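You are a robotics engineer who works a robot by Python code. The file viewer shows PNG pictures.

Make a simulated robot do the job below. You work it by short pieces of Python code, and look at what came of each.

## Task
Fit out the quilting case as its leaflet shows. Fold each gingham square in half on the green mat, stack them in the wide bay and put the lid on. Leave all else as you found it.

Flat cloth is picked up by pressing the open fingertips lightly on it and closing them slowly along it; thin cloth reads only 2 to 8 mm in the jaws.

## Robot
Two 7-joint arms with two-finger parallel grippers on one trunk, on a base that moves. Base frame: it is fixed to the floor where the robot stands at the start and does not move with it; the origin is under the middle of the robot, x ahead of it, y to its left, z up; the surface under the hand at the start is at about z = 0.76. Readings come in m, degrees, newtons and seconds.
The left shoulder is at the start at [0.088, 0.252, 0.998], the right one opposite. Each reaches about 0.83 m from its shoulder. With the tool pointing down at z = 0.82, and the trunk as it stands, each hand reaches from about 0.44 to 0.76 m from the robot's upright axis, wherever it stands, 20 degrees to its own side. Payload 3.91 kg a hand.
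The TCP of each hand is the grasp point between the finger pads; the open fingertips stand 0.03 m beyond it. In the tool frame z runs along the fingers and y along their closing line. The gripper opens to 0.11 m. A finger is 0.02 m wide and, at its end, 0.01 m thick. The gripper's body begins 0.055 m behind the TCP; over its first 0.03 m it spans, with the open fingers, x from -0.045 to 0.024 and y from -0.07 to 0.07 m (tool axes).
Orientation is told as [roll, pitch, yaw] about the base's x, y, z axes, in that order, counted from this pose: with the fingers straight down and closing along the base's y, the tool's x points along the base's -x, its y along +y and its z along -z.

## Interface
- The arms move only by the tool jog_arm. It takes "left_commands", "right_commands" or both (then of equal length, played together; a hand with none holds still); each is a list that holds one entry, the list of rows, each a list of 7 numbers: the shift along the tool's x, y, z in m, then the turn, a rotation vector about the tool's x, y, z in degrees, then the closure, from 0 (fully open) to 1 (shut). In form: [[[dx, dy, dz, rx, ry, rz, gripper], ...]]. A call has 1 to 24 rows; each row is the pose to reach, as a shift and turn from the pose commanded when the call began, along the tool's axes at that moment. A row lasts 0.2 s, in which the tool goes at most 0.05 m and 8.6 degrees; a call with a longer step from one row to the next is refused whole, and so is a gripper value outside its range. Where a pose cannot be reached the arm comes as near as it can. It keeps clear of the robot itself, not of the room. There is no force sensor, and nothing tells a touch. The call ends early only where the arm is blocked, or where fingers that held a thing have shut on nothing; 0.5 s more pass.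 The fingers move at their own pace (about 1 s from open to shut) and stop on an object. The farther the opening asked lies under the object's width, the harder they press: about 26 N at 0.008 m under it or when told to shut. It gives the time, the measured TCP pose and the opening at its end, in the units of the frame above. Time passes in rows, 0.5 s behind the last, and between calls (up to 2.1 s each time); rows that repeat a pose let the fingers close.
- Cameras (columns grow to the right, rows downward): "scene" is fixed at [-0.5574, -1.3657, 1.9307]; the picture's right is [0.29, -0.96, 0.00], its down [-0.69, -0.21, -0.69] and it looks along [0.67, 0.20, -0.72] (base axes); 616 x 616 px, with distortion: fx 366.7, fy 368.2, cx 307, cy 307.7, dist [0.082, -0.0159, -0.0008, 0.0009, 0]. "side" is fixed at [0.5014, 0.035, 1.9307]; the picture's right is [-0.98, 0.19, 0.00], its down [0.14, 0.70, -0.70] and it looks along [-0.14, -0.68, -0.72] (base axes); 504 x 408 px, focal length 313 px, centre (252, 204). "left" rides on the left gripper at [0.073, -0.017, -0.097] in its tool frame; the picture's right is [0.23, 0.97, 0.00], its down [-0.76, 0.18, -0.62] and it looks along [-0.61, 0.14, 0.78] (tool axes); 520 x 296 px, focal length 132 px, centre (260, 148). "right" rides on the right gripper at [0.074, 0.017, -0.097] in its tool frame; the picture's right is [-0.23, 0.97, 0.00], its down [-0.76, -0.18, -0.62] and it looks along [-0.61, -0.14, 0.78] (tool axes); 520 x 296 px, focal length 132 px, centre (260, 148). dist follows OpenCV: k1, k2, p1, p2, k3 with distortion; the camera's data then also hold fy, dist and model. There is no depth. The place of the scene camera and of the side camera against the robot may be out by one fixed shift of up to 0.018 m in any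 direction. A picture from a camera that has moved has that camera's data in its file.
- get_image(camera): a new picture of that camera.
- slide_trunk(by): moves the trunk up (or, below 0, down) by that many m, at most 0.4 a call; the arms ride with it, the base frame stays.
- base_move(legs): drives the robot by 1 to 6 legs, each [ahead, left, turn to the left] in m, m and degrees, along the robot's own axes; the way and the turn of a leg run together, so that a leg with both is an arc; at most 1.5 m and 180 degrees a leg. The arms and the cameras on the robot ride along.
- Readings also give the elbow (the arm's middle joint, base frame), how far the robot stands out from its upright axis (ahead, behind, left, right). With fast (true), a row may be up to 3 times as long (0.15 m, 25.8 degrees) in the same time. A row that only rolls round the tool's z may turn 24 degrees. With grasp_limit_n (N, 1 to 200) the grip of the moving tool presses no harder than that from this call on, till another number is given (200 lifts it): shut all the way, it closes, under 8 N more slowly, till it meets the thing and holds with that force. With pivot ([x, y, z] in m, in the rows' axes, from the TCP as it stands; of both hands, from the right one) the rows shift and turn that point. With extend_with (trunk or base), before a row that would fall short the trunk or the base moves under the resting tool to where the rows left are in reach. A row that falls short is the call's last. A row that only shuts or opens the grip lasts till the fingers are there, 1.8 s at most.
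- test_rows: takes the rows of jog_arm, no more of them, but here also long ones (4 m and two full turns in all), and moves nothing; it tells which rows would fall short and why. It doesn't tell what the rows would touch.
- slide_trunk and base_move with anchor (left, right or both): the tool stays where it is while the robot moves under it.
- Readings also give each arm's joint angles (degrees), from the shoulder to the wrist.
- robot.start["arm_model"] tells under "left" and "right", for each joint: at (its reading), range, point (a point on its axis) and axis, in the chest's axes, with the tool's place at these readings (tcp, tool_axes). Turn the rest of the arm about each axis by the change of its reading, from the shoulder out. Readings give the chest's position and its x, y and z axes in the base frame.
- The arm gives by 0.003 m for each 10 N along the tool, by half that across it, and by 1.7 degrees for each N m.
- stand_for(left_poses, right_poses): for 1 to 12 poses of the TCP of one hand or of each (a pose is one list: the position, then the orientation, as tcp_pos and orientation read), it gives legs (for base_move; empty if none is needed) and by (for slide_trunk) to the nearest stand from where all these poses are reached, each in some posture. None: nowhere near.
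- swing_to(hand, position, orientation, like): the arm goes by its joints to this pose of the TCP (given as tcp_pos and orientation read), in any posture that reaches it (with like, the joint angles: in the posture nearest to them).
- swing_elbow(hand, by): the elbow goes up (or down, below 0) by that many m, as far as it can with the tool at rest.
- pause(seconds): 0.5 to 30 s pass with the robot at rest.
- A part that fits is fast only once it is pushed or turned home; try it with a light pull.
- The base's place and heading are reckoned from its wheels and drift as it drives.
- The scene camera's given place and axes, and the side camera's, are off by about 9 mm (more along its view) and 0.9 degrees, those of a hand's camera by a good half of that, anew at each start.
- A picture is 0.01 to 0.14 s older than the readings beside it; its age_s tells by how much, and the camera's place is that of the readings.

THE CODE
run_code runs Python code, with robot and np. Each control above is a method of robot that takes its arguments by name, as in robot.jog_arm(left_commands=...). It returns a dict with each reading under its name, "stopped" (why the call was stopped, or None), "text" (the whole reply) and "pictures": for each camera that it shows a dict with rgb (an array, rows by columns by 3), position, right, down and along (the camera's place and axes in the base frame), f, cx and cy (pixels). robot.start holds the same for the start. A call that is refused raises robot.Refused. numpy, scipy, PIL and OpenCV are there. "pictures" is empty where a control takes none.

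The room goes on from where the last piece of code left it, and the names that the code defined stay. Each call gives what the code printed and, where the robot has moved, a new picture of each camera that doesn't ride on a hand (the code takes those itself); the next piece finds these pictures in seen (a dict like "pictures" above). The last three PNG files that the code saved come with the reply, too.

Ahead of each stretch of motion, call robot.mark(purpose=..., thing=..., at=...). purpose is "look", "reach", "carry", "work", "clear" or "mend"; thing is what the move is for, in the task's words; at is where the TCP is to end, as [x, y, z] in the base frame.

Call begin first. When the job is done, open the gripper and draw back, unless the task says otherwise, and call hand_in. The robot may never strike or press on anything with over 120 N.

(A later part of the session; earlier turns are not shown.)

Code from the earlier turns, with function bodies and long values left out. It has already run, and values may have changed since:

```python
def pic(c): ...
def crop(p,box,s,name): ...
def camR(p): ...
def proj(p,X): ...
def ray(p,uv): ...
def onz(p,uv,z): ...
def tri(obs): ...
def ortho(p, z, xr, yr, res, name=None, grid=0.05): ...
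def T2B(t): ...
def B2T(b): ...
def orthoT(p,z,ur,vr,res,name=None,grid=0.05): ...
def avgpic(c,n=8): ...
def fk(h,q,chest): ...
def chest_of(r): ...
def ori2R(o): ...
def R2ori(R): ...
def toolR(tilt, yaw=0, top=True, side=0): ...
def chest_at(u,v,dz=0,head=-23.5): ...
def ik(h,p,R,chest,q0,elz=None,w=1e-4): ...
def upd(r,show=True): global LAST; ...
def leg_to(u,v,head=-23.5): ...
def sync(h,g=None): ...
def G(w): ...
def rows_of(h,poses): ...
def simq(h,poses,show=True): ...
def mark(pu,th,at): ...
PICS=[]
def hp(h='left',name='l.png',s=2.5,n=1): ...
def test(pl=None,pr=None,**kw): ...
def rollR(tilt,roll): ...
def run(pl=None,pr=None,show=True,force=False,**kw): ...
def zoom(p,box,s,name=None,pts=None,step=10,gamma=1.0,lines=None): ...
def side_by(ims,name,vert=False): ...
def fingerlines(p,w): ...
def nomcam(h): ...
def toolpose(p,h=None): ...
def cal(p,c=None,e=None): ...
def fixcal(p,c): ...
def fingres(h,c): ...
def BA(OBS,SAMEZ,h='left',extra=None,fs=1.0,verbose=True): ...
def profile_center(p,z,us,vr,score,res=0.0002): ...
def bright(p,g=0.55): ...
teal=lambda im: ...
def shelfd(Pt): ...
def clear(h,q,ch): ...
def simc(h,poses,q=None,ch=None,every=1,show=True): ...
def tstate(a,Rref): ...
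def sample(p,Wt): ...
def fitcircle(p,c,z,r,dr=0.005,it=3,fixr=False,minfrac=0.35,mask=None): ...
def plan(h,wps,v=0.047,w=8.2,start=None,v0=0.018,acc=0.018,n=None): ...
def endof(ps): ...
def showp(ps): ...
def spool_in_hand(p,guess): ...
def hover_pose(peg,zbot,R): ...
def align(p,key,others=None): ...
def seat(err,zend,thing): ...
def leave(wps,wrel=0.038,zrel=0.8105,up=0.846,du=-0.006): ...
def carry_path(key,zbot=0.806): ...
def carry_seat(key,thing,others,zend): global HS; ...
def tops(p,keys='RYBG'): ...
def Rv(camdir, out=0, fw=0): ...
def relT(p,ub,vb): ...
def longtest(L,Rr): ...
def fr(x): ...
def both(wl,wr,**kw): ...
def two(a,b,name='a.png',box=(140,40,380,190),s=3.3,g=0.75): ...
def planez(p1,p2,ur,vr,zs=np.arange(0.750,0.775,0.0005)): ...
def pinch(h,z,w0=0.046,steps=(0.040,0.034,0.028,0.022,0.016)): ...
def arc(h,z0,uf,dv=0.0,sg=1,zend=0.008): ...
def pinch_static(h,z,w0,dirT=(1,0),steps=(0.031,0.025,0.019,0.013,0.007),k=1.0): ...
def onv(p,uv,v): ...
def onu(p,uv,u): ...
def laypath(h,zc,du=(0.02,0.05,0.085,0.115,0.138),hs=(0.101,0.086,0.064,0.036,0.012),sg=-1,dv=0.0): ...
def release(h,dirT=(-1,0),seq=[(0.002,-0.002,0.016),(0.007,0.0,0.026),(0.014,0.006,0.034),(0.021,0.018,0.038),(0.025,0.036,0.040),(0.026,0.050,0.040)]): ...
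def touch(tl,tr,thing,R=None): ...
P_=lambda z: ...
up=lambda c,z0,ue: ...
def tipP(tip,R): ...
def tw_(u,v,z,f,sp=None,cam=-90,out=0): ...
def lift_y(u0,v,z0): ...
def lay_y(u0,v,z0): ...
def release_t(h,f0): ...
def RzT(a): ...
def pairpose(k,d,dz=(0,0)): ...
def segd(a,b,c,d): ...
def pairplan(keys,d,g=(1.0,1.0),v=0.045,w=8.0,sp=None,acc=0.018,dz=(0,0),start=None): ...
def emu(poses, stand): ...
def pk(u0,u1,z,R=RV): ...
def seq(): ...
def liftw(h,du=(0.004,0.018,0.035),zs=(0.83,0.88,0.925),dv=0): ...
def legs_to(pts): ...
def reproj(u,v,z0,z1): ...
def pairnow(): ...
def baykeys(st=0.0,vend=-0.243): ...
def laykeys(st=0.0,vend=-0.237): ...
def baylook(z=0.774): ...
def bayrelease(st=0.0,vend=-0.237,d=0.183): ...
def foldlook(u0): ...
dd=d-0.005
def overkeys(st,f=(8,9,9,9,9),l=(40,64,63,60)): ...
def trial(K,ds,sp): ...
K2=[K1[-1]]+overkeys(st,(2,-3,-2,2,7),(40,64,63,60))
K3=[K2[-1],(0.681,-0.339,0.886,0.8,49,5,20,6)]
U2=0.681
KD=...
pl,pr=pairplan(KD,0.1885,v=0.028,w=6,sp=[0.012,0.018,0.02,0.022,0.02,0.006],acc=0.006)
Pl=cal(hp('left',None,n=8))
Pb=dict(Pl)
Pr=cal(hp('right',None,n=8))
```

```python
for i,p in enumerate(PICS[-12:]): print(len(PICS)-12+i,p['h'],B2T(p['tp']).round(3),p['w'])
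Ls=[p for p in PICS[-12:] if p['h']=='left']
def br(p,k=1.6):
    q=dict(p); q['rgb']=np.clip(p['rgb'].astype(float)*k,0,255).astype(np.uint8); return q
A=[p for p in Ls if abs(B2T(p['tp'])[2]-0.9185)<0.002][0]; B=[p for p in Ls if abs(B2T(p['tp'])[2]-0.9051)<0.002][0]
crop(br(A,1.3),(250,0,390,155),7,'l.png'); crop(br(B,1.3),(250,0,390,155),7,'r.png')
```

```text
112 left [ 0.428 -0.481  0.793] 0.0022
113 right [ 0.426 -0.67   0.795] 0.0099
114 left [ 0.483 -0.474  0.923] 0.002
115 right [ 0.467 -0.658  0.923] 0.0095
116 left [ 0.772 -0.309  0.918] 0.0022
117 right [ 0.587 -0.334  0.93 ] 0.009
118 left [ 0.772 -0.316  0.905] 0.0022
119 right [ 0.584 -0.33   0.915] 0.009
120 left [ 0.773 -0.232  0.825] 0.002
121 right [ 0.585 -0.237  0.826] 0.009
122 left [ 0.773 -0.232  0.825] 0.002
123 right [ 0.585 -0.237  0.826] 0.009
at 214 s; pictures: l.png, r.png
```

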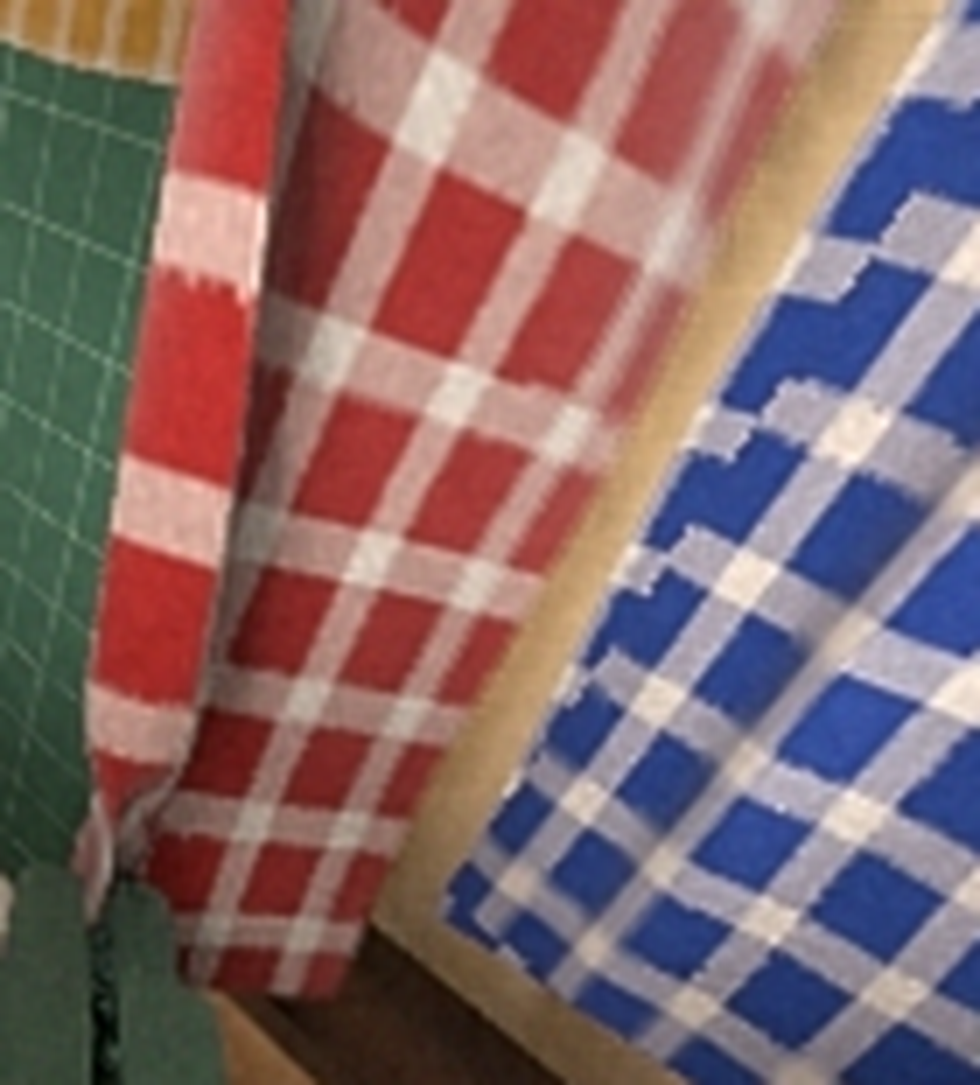

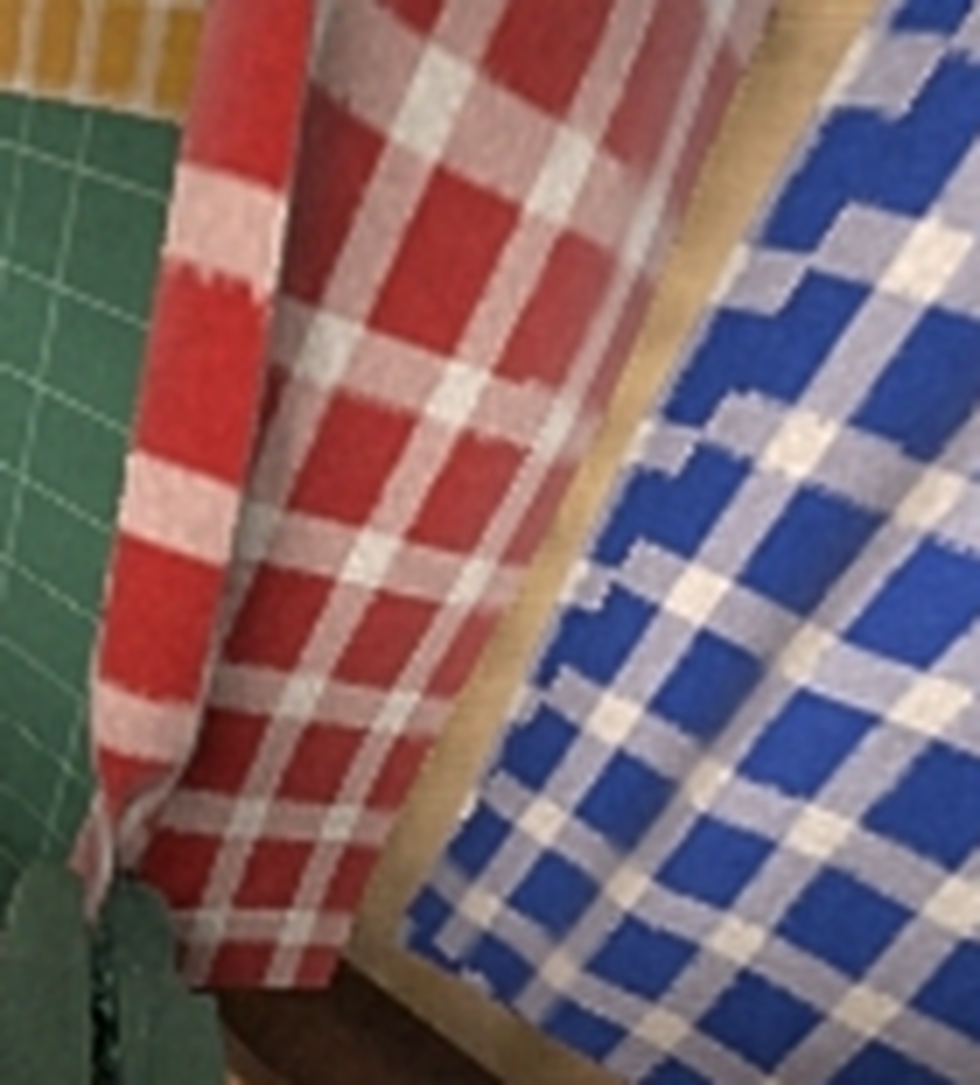

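```python
KL=[KD[-1],(U2,-0.252,0.823,0.8,22,5,5,4),(U2,-0.285,0.863,0.8,40,5,14,5),(U2,-0.318,0.892,0.8,51,5,20,6),(U2,-0.342,0.897,0.8,52,5,22,6),(U2,-0.354,0.885,0.8,49,5,22,6)]
pl,pr=pairplan(KL,0.1885,v=0.035,sp=[0.01,0.03,0.03,0.02,0.014,0.005],acc=0.008); print(len(pl),simc('left',pl,show=False)[1],simc('right',pr,show=False)[1])
mark('mend','red gingham square',B2T(pl[-1][0])); run(pl,pr)
Pl=cal(hp('left',None,n=3)); Pr=cal(hp('right',None,n=3)); crop(br(Pl,1.3),(230,0,400,170),7,'l.png'); crop(Pr,(200,50,360,170),8,'r.png')
```

```text
11 0.00768422236647387 0.03137034972811386
left T [ 0.772  -0.3296  0.9048] err mm [-0.3  0.5  0.2] deg [ 0.01 -0.02 -0.08] w 0.0022 el [0.545 0.039 0.998] q [ 123.   30.  -81.   68.  -67.   54. -132.] chestz 1.0171 t 216.5
right T [ 0.5837 -0.3438  0.9126] err mm [ 0.2  0.4 -0.1] deg [ 0.21 -0.03 -0.23] w 0.009 el [ 0.401 -0.537  1.108] q [ 144.   -4.  -99.   77.   95. -101.   61.] chestz 1.0171 t 216.5
at 217 s; pictures: scene, side, l.png, r.png
```

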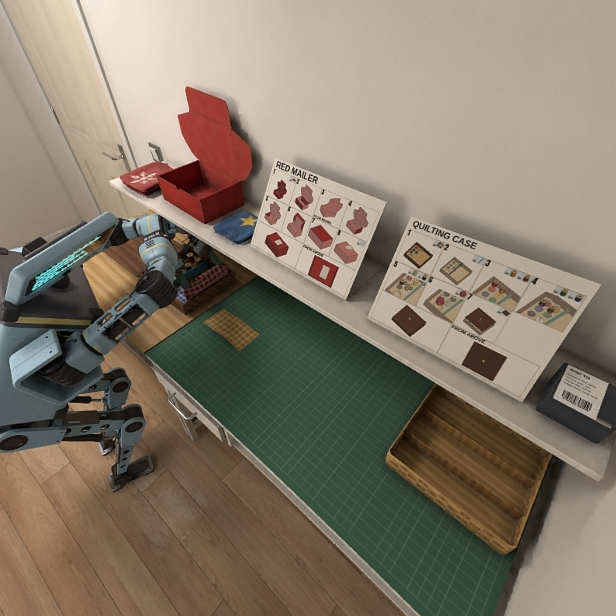

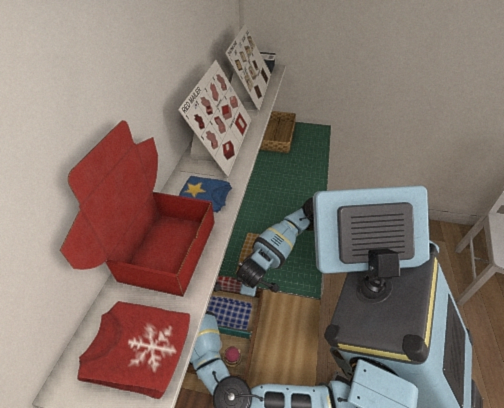

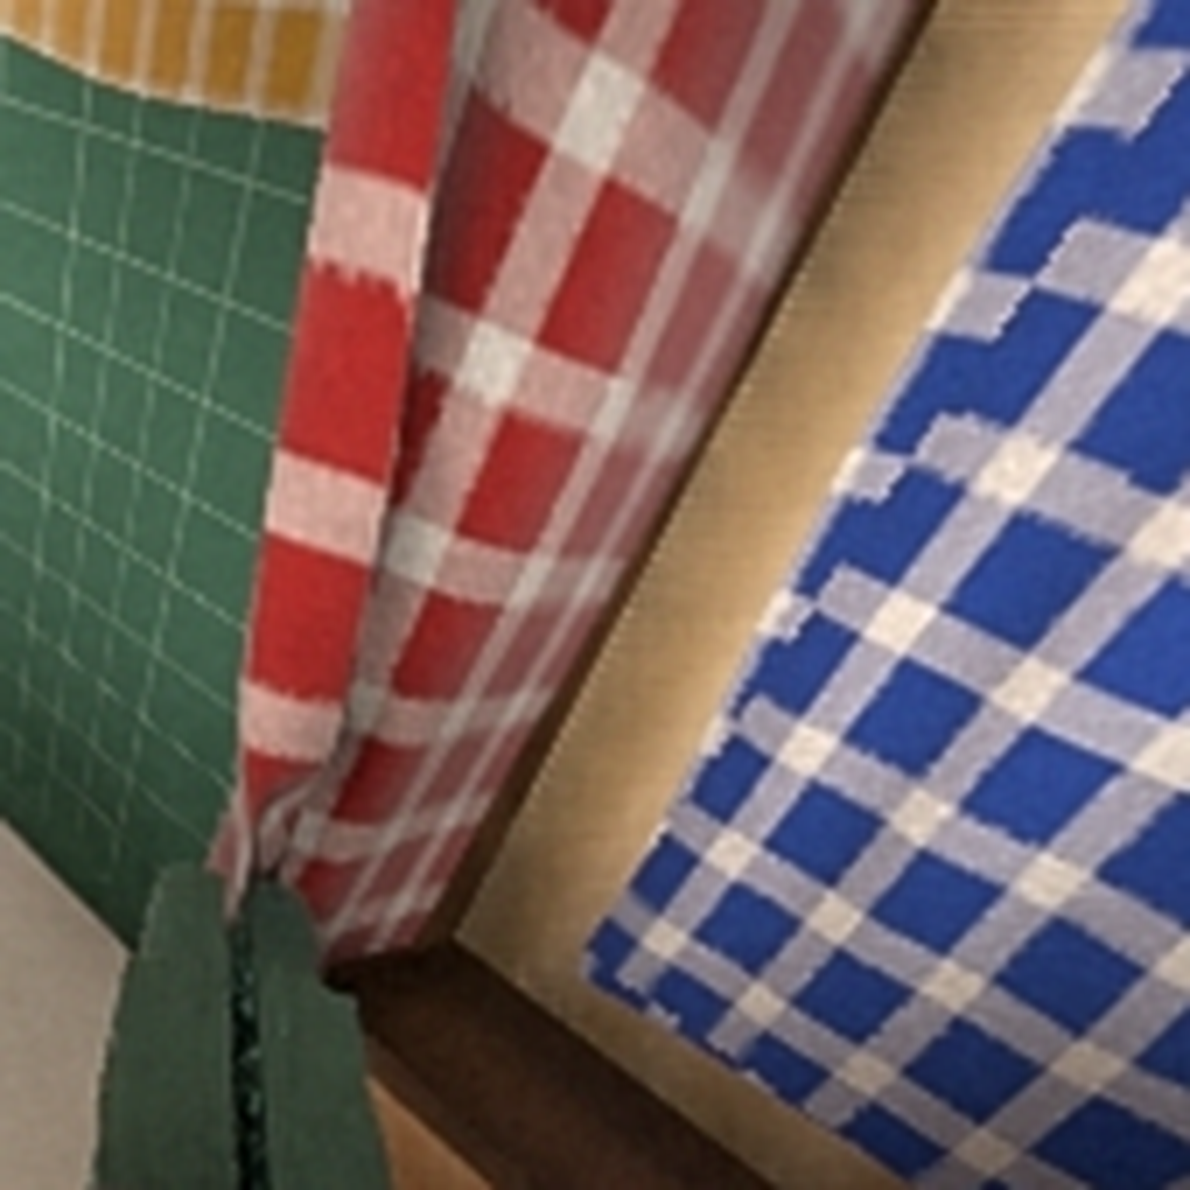

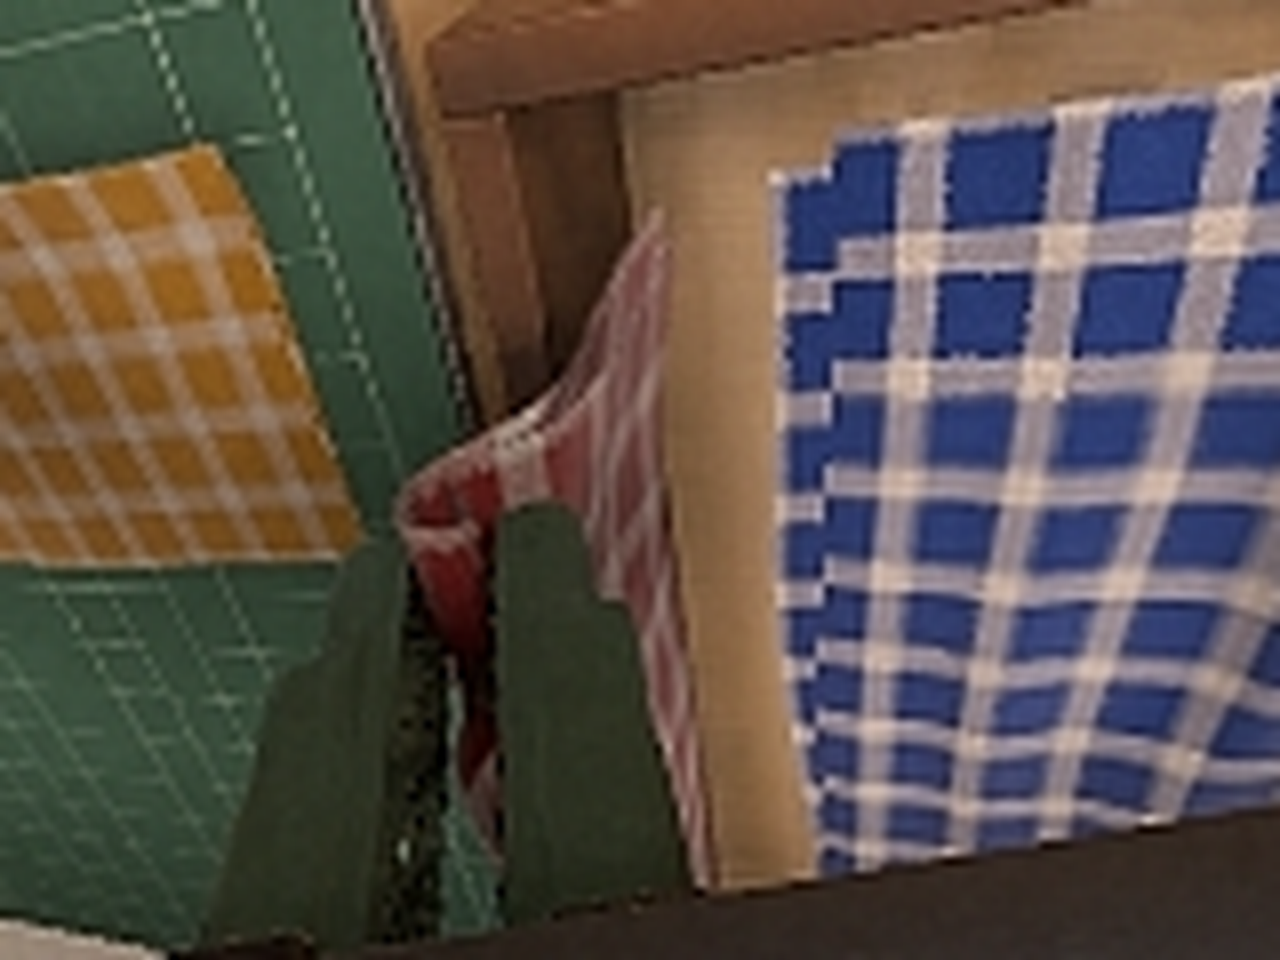

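```python
def atv(p,px,v):
    a=B2T(onz(p,px,0.78)); b=B2T(onz(p,px,0.80)); t=(v-a[1])/(b[1]-a[1]); return (a+t*(b-a)).round(4)
for x,y in [(440,935),(600,615),(760,305),(925,5)]:
    px=(230+x/7,y/7); print([atv(Pl,px,v) for v in (-0.350,-0.354)])
print('wall foot',[B2T(onz(Pl,(230+x/7,y/7),0.7705)).round(4) for x,y in [(455,935),(935,5)]])
print('near corner',[B2T(onz(Pr,(200+660/8,50+205/8),z)).round(3) for z in (0.78,0.79,0.80)])
```

```text
[array([ 0.7996, -0.35  ,  0.8119]), array([ 0.8055, -0.354 ,  0.8031])]
[array([ 0.7279, -0.35  ,  0.8134]), array([ 0.73  , -0.354 ,  0.8047])]
[array([ 0.6845, -0.35  ,  0.8128]), array([ 0.6844, -0.354 ,  0.8041])]
[array([ 0.6546, -0.35  ,  0.8099]), array([ 0.6529, -0.354 ,  0.801 ])]
wall foot [array([ 0.8242, -0.3649,  0.7705]), array([ 0.6469, -0.3663,  0.7705])]
near corner [array([ 0.577, -0.355,  0.78 ]), array([ 0.574, -0.352,  0.79 ]), array([ 0.57 , -0.349,  0.8  ])]
at 217 s; pictures: none, as the robot has not moved
```

```python
KD=[KL[-1],(U2,-0.350,0.869,0.8,44,5,21,6),(U2,-0.330,0.862,0.8,41,5,20,6),(U2,-0.305,0.856,0.8,38,5,17,6),(U2,-0.282,0.845,0.8,33,5,13,5),(U2,-0.262,0.826,0.8,24,5,8,5),(U2,-0.247,0.807,0.8,14,4,3,4),(U2,-0.238,0.795,0.8,7,4,0,4)]
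pl,pr=pairplan(KD,0.1885,v=0.026,w=6,sp=[0.008,0.011,0.018,0.02,0.02,0.02,0.018,0.006],acc=0.006); print(len(pl),simc('left',pl,show=False)[1])
mark('mend','red gingham square',B2T(pl[-1][0])); run(pl,pr)
Pl,Pr=baylook(0.780); crop(Pr,(175,95,275,150),13,'r.png'); crop(br(Pl,1.8),(180,90,280,160),13,'c.png')
```

```text
12 0.007869861112702325
left T [ 0.7734 -0.2329  0.8246] err mm [ 0.3  0.2 -0.1] deg [ 0.02 -0.03  0.11] w 0.002 el [0.548 0.014 1.031] q [ 131.   26. -100.   63.  -81.   78. -127.] chestz 1.0162 t 219.7
right T [ 0.5854 -0.2383  0.8247] err mm [ 0.7  1.1 -0.2] deg [-0.2   0.1  -0.11] w 0.009 el [ 0.419 -0.505  1.023] q [129. -10. -93.  71.  91. -86.  65.] chestz 1.0162 t 219.7
at 220 s; pictures: scene, side, l.png, r.png, c.png
```

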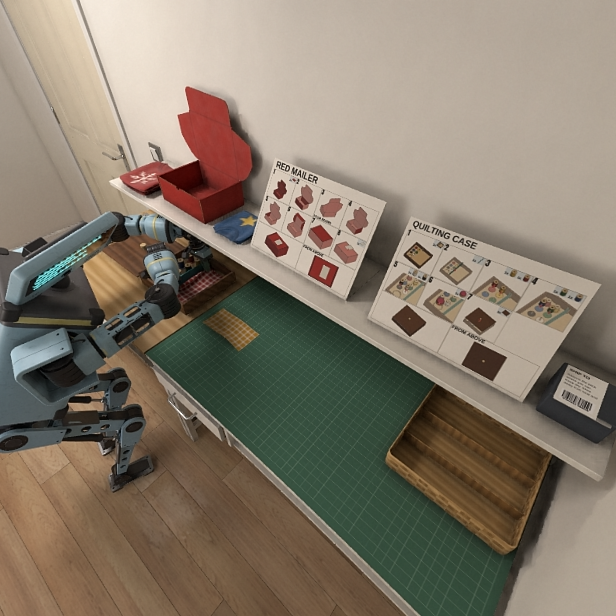

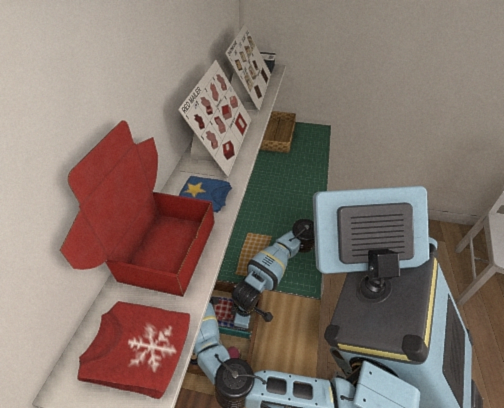

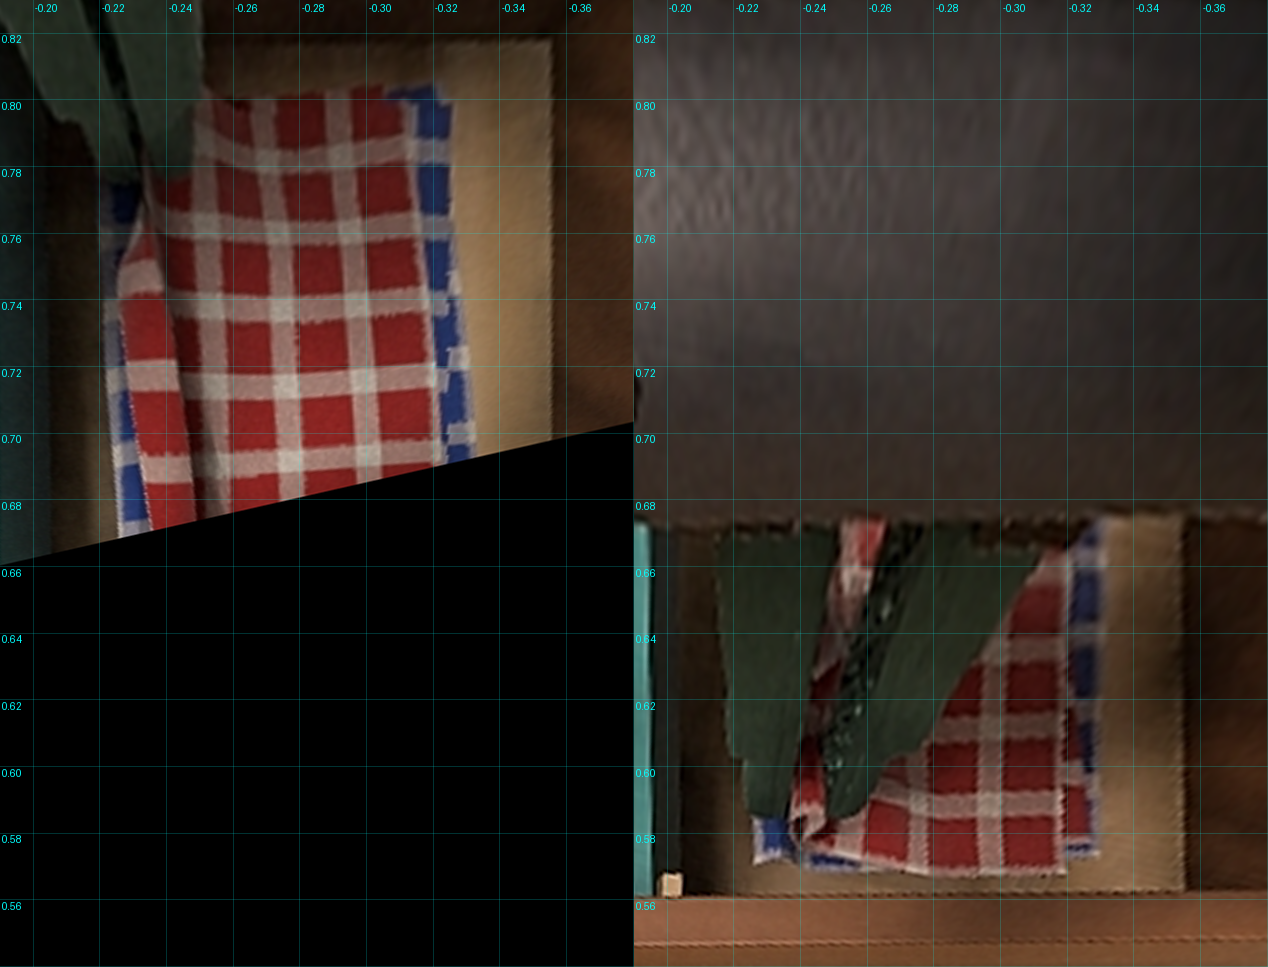

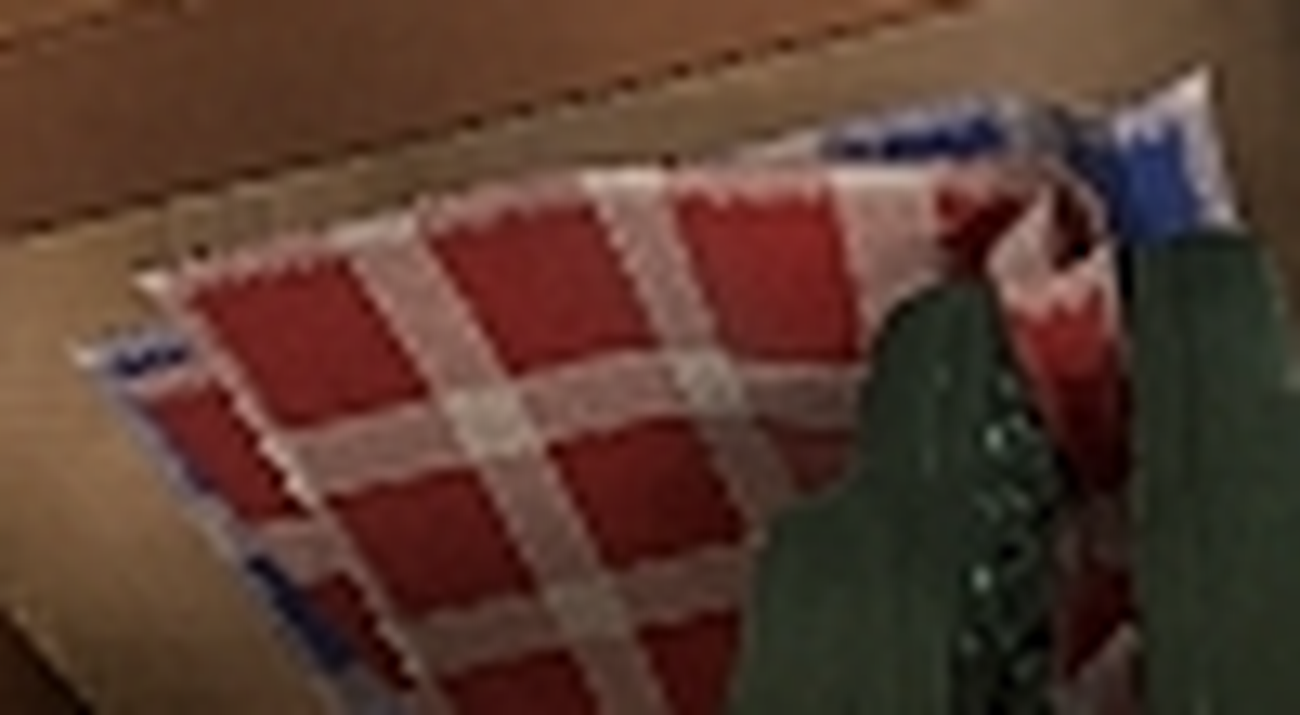

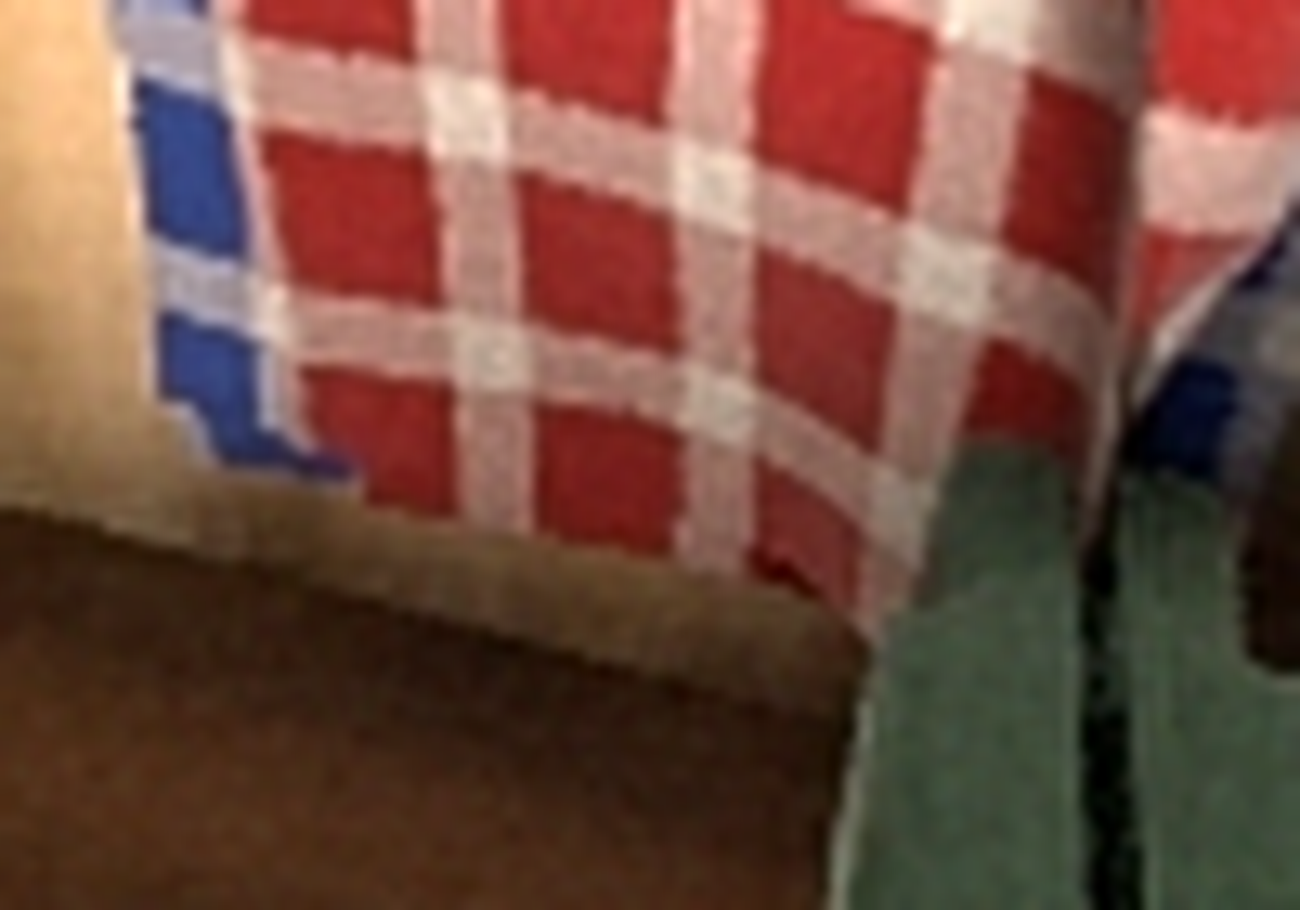

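```python
def bayrelease2(K,d,wo=0.023):
    u,v,z,psi,l0,f0,lr,fr=K
    ks=[((u,v+0.002,z-0.002,psi,l0,4,0,4),0.014),((u,v+0.005,z-0.002,psi,l0,4,0,4),wo),((u,v+0.007,z+0.002,psi,l0+1,4,0,4),wo),
        ((u,v+0.007,z+0.011,psi,l0+6,5,0,5),wo),((u,v+0.007,z+0.025,psi,l0+13,5,0,6),wo),((u,v+0.004,z+0.040,psi,l0+20,6,1,7),wo),((u,v-0.006,max(z+0.050,0.848),psi,l0+27,7,2,8),wo),((u,v-0.022,max(z+0.054,0.852),psi,l0+30,7,2,8),wo)]
    Q=[(pairpose(k,d),G(w)) for k,w in ks]
    return [(q[0][0],q[0][1],g) for q,g in Q],[(q[1][0],q[1][1],g) for q,g in Q],ks[-1][0]
pl,pr,Kout=bayrelease2(KD[-1],0.1885); m=simc('left',pl,show=False)[1]; print(m); assert m>-0.002
mark('clear','red gingham square',B2T(pl[-1][0])); run(pl,pr)
Pl,Pr=baylook(0.780); crop(br(Pl,1.3),(200,0,420,170),6,'c.png'); crop(Pr,(180,60,330,180),8,'r.png')
```

```text
0.005360555213315965
left T [ 0.7713 -0.241   0.8756] err mm [-0.  -0.2 -0.2] deg [ 0.1   0.09 -0.12] w 0.0229 el [0.531 0.093 1.009] q [ 126.   40.  -87.   76.  -72.   60. -130.] chestz 1.0167 t 221.8
right T [ 0.583  -0.2604  0.8814] err mm [ 0.4 -0.1 -0.3] deg [ 0.22 -0.2  -0.05] w 0.0231 el [ 0.414 -0.529  1.059] q [135.  -6. -90.  77.  91. -90.  67.] chestz 1.0167 t 221.8
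at 222 s; pictures: scene, side, l.png, c.png, r.png
```

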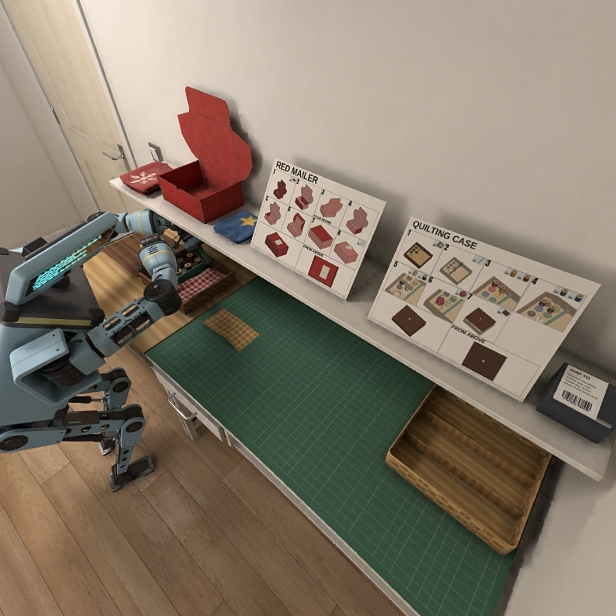

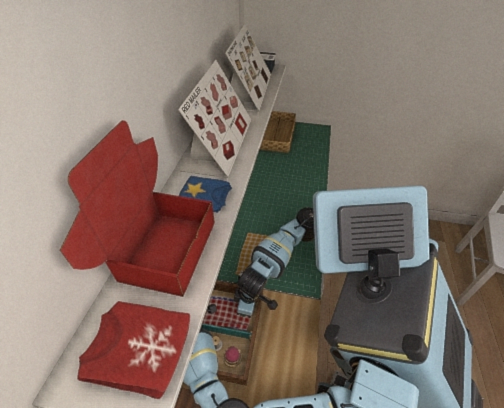

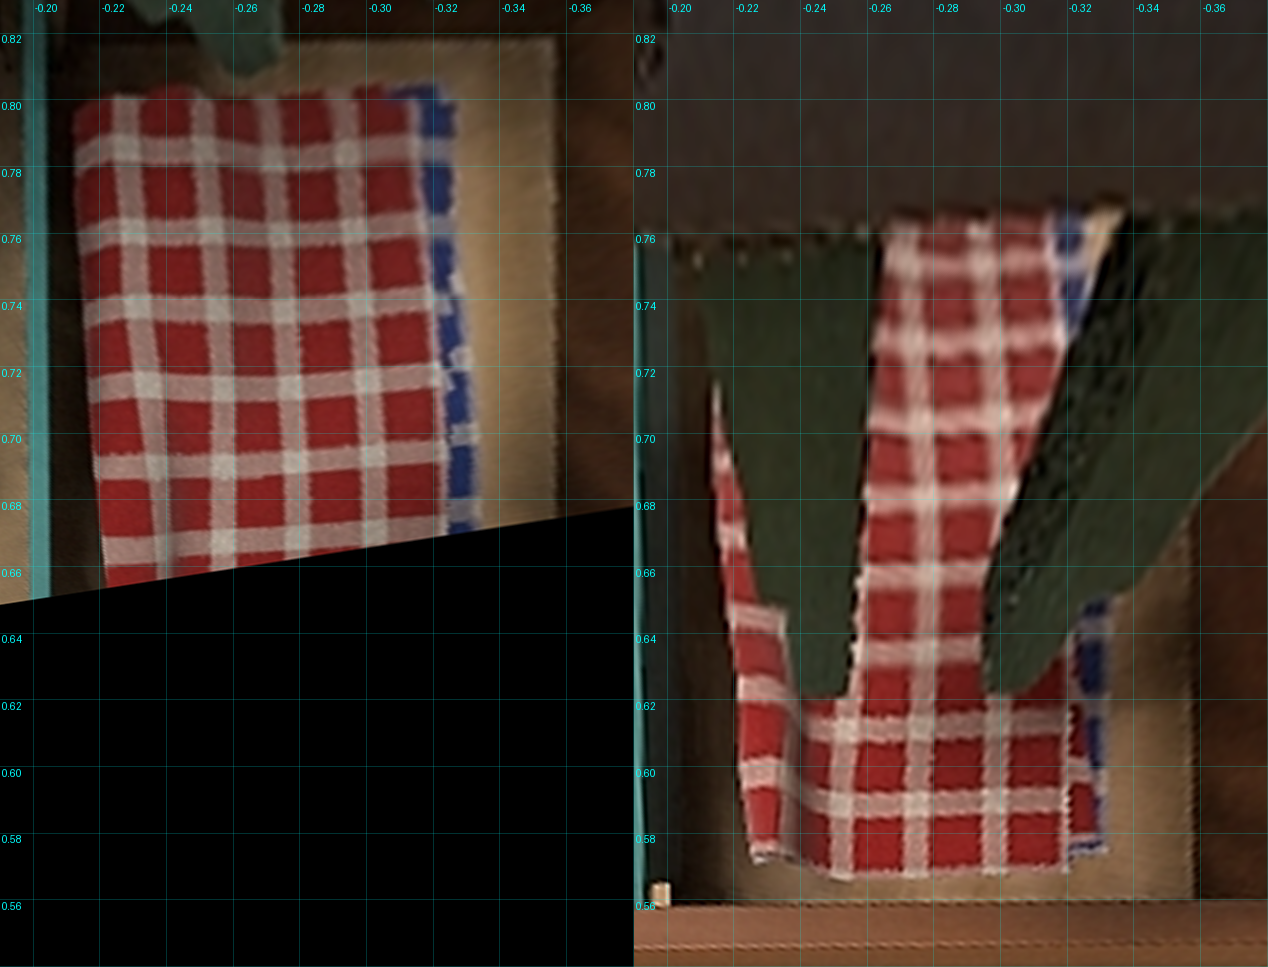

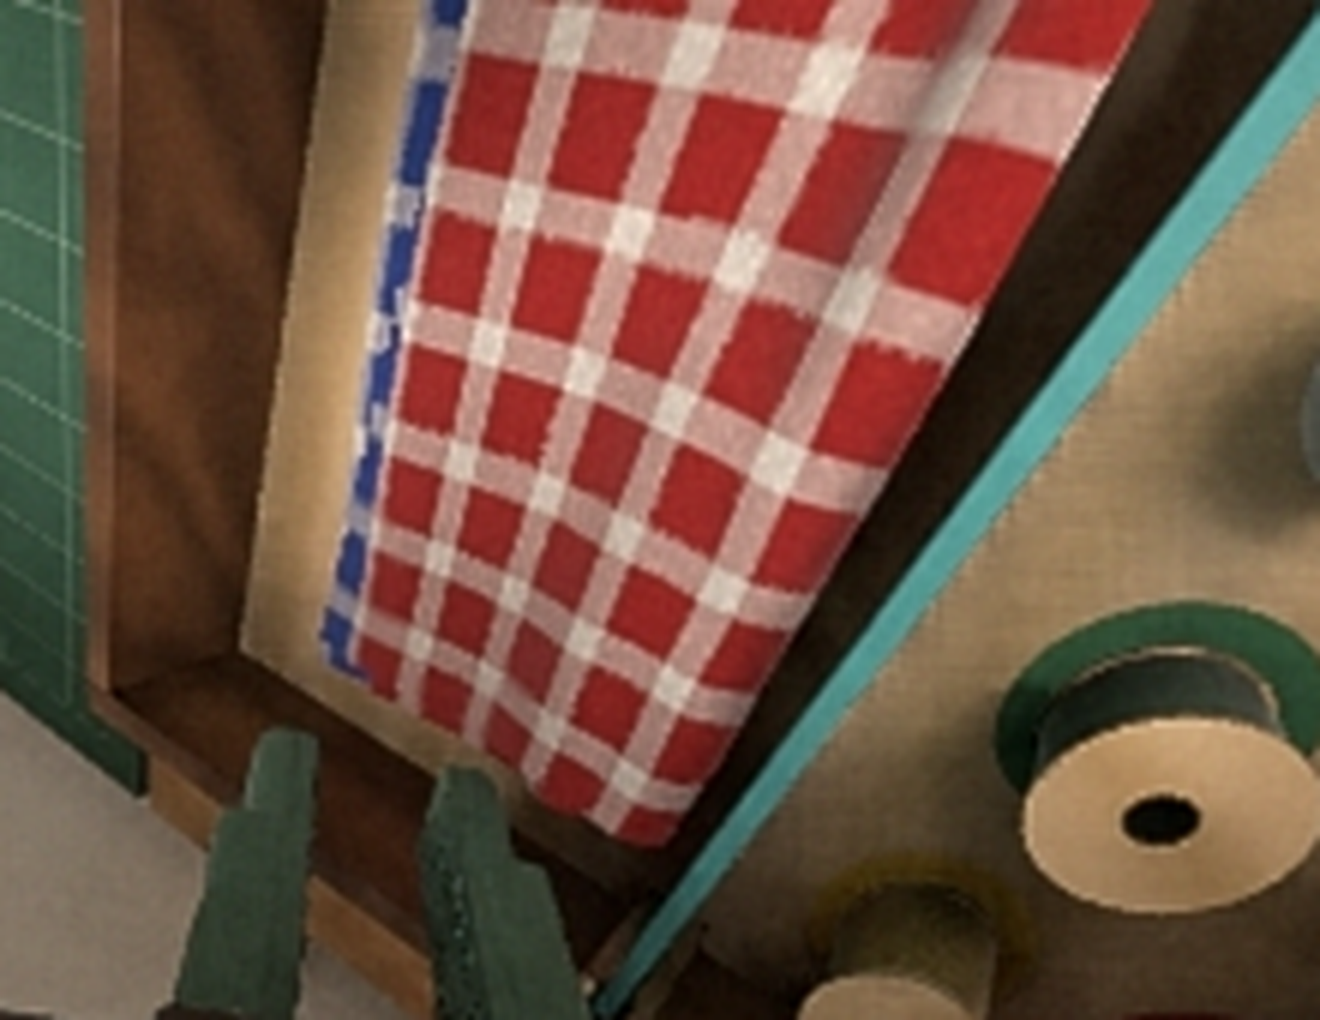

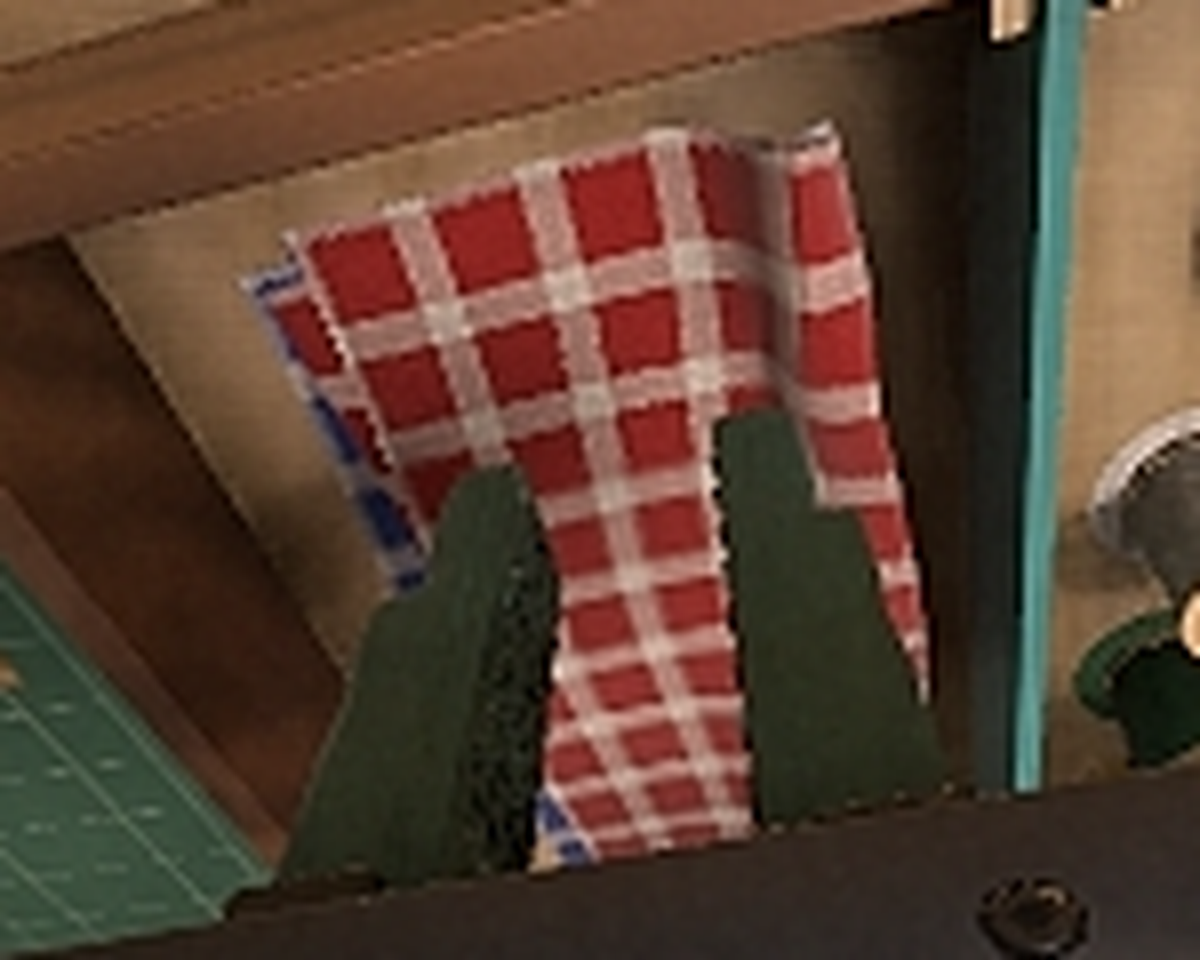

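```python
KY=[Kout,(0.676,-0.36,0.853,6,38,8,3,8),(0.63,-0.47,0.848,40,26,6,3,4),(0.583,-0.55,0.825,75,8,1,0,0),(0.568,-0.575,0.797,88.5,0,0,0,0)]
pl,pr=pairplan(KY,[0.1885,0.1885,0.189,0.19,0.19],v=0.047,w=8.2,sp=[0.018,0.047,0.047,0.047,0.008],acc=0.018); print(len(pl))
gs=np.interp(np.arange(len(pl)),[0,6,10],[G(0.023),G(0.023),G(0.036)])
pl=[(p,R,g) for (p,R,_),g in zip(pl,gs)]; pr=[(p,R,g) for (p,R,_),g in zip(pr,gs)]
m=simc('left',pl,every=2)[1]; print(m,simc('right',pr,show=False)[1])
if m>-0.002:
    mark('reach','yellow gingham square',B2T(pl[-1][0])); run(pl,pr); foldlook(0.56)
```

```text
15
[ 0.768 -0.302  0.876] [ 127.   32.  -89.   74.  -76.   56. -121.] e0.0000 el [0.543 0.052 1.013] wr [ 0.736 -0.188  1.025] clear 0.012
[ 0.75  -0.362  0.876] [130.  25. -94.  76. -87.  52. -97.] e0.0000 el [0.548 0.01  1.03 ] wr [ 0.699 -0.259  1.028] clear 0.004
[ 0.717 -0.386  0.876] [135.  19. -99.  81. -96.  59. -68.] e0.0000 el [ 0.546 -0.023  1.056] wr [ 0.651 -0.313  1.038] clear -0.004
[ 0.681 -0.409  0.874] [ 138.   11. -101.   80.  -96.   69.  -48.] e0.0000 el [ 0.54  -0.068  1.072] wr [ 0.614 -0.367  1.047] clear 0.006
[ 0.643 -0.433  0.868] [ 138.    3. -101.   74.  -90.   77.  -34.] e0.0000 el [ 0.529 -0.113  1.074] wr [ 0.591 -0.415  1.049] clear 0.021
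[ 0.606 -0.456  0.856] [ 137.   -3. -100.   68.  -84.   83.  -21.] e0.0000 el [ 0.518 -0.149  1.064] wr [ 0.578 -0.451  1.044] clear 0.035
[ 0.576 -0.476  0.833] [133.  -8. -99.  62. -80.  85. -10.] e0.0000 el [ 0.509 -0.175  1.045] wr [ 0.571 -0.476  1.023] clear 0.052
[ 0.57  -0.48   0.827] [132.  -9. -99.  61. -79.  85.  -8.] e0.0000 el [ 0.507 -0.179  1.04 ] wr [ 0.57  -0.48   1.017] clear 0.056
-0.003868460413245303 0.04398373691188457
at 222 s; pictures: none, as the robot has not moved
```

```python
KY=[Kout,(0.676,-0.36,0.853,6,42,5,3,8),(0.63,-0.47,0.845,40,33,3,3,4),(0.583,-0.55,0.822,75,10,1,0,0),(0.568,-0.575,0.797,88.5,0,0,0,0)]
pl,pr=pairplan(KY,[0.1885,0.1885,0.189,0.19,0.19],v=0.047,w=8.2,sp=[0.018,0.047,0.047,0.047,0.008],acc=0.018); print(len(pl))
gs=np.interp(np.arange(len(pl)),[0,6,10],[G(0.023),G(0.023),G(0.036)])
pl=[(p,R,g) for (p,R,_),g in zip(pl,gs)]; pr=[(p,R,g) for (p,R,_),g in zip(pr,gs)]
m=simc('left',pl,every=2)[1]; print(m)
if m>0.002:
    mark('reach','yellow gingham square',B2T(pl[-1][0])); run(pl,pr); foldlook(0.56)
```

```text
16
[ 0.769 -0.298  0.875] [ 125.   33.  -87.   73.  -73.   56. -126.] e0.0000 el [0.542 0.057 1.004] wr [ 0.744 -0.176  1.018] clear 0.019
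[ 0.754 -0.356  0.875] [ 128.   27.  -91.   76.  -81.   49. -105.] e0.0000 el [0.548 0.023 1.016] wr [ 0.713 -0.238  1.018] clear 0.016
[ 0.72  -0.381  0.873] [133.  24. -98.  84. -97.  51. -70.] e0.0000 el [0.548 0.003 1.041] wr [ 0.656 -0.286  1.024] clear 0.008
[ 0.683 -0.403  0.869] [ 136.   17. -100.   87. -103.   61.  -45.] e0.0000 el [ 0.545 -0.035  1.06 ] wr [ 0.608 -0.336  1.031] clear 0.018
[ 0.649 -0.426  0.865] [ 137.    8. -100.   82.  -98.   72.  -31.] e0.0000 el [ 0.537 -0.086  1.068] wr [ 0.581 -0.39   1.039] clear 0.030
[ 0.617 -0.448  0.857] [136.   0. -99.  74. -91.  80. -22.] e0.0000 el [ 0.525 -0.131  1.063] wr [ 0.571 -0.435  1.041] clear 0.038
[ 0.586 -0.469  0.841] [134.  -6. -98.  65. -84.  85. -13.] e0.0000 el [ 0.513 -0.165  1.047] wr [ 0.569 -0.468  1.03 ] clear 0.049
[ 0.57  -0.48   0.827] [131.  -8. -97.  61. -81.  86.  -8.] e0.0000 el [ 0.508 -0.178  1.034] wr [ 0.57  -0.48   1.017] clear 0.057
0.008170962079264099
left T [ 0.5706 -0.4799  0.8269] err mm [ 0.1  0.1 -0.1] deg [-0.1 -0.1  0.1] w 0.0363 el [ 0.506 -0.179  1.045] q [ 134.   -9. -101.   61.  -77.   83.   -8.] chestz 1.0169 t 225.5
right T [ 0.5656 -0.6696  0.827 ] err mm [ 0.1  0.4 -0. ] deg [-0.2   0.01  0.  ] w 0.0361 el [ 0.276 -0.778  1.014] q [127.  45. -91.  86.  91. -90. -62.] chestz 1.0169 t 225.5
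at 225 s; pictures: scene, side, l.png
```

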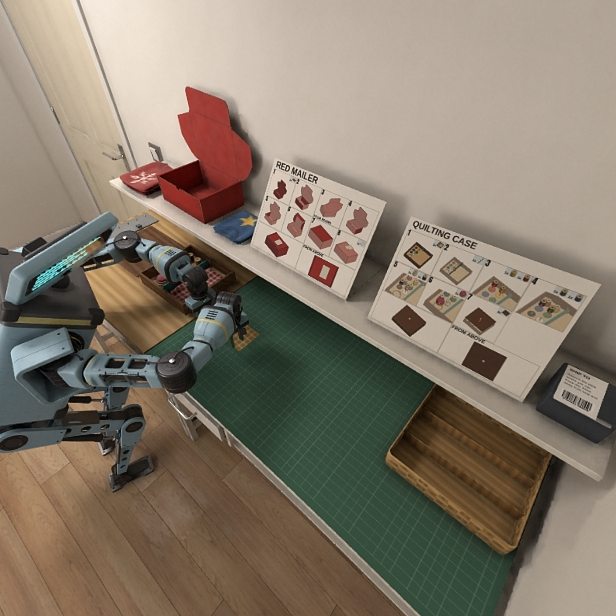

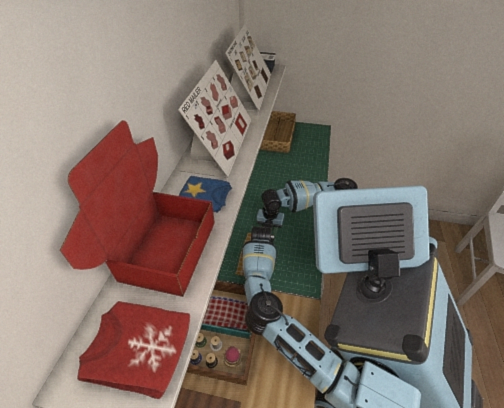

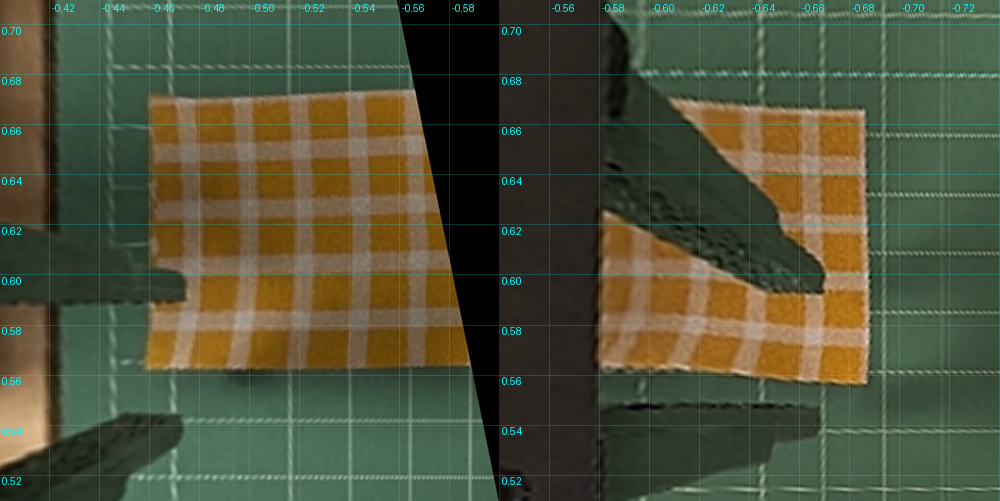

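```python
ex=touch((0.572,-0.478,0.7925),(0.5675,-0.669,0.7940),'yellow gingham square'); print(ex)
```

```text
left T [ 0.5718 -0.4779  0.7946] err mm [-0.2  0.1  2.1] deg [-0.21 -0.29  0.  ] w 0.0363 el [ 0.509 -0.179  1.028] q [ 130.   -9. -103.   62.  -79.   80.   -8.] chestz 1.017 t 226.7
right T [ 0.5675 -0.6682  0.7952] err mm [0.  0.8 1.2] deg [-0.21 -0.19 -0.1 ] w 0.0359 el [ 0.279 -0.777  0.999] q [124.  44. -92.  86.  89. -87. -62.] chestz 1.017 t 226.7
[np.float64(0.0020999999999999908), np.float64(0.0011999999999999789)]
at 227 s; pictures: scene, side
```

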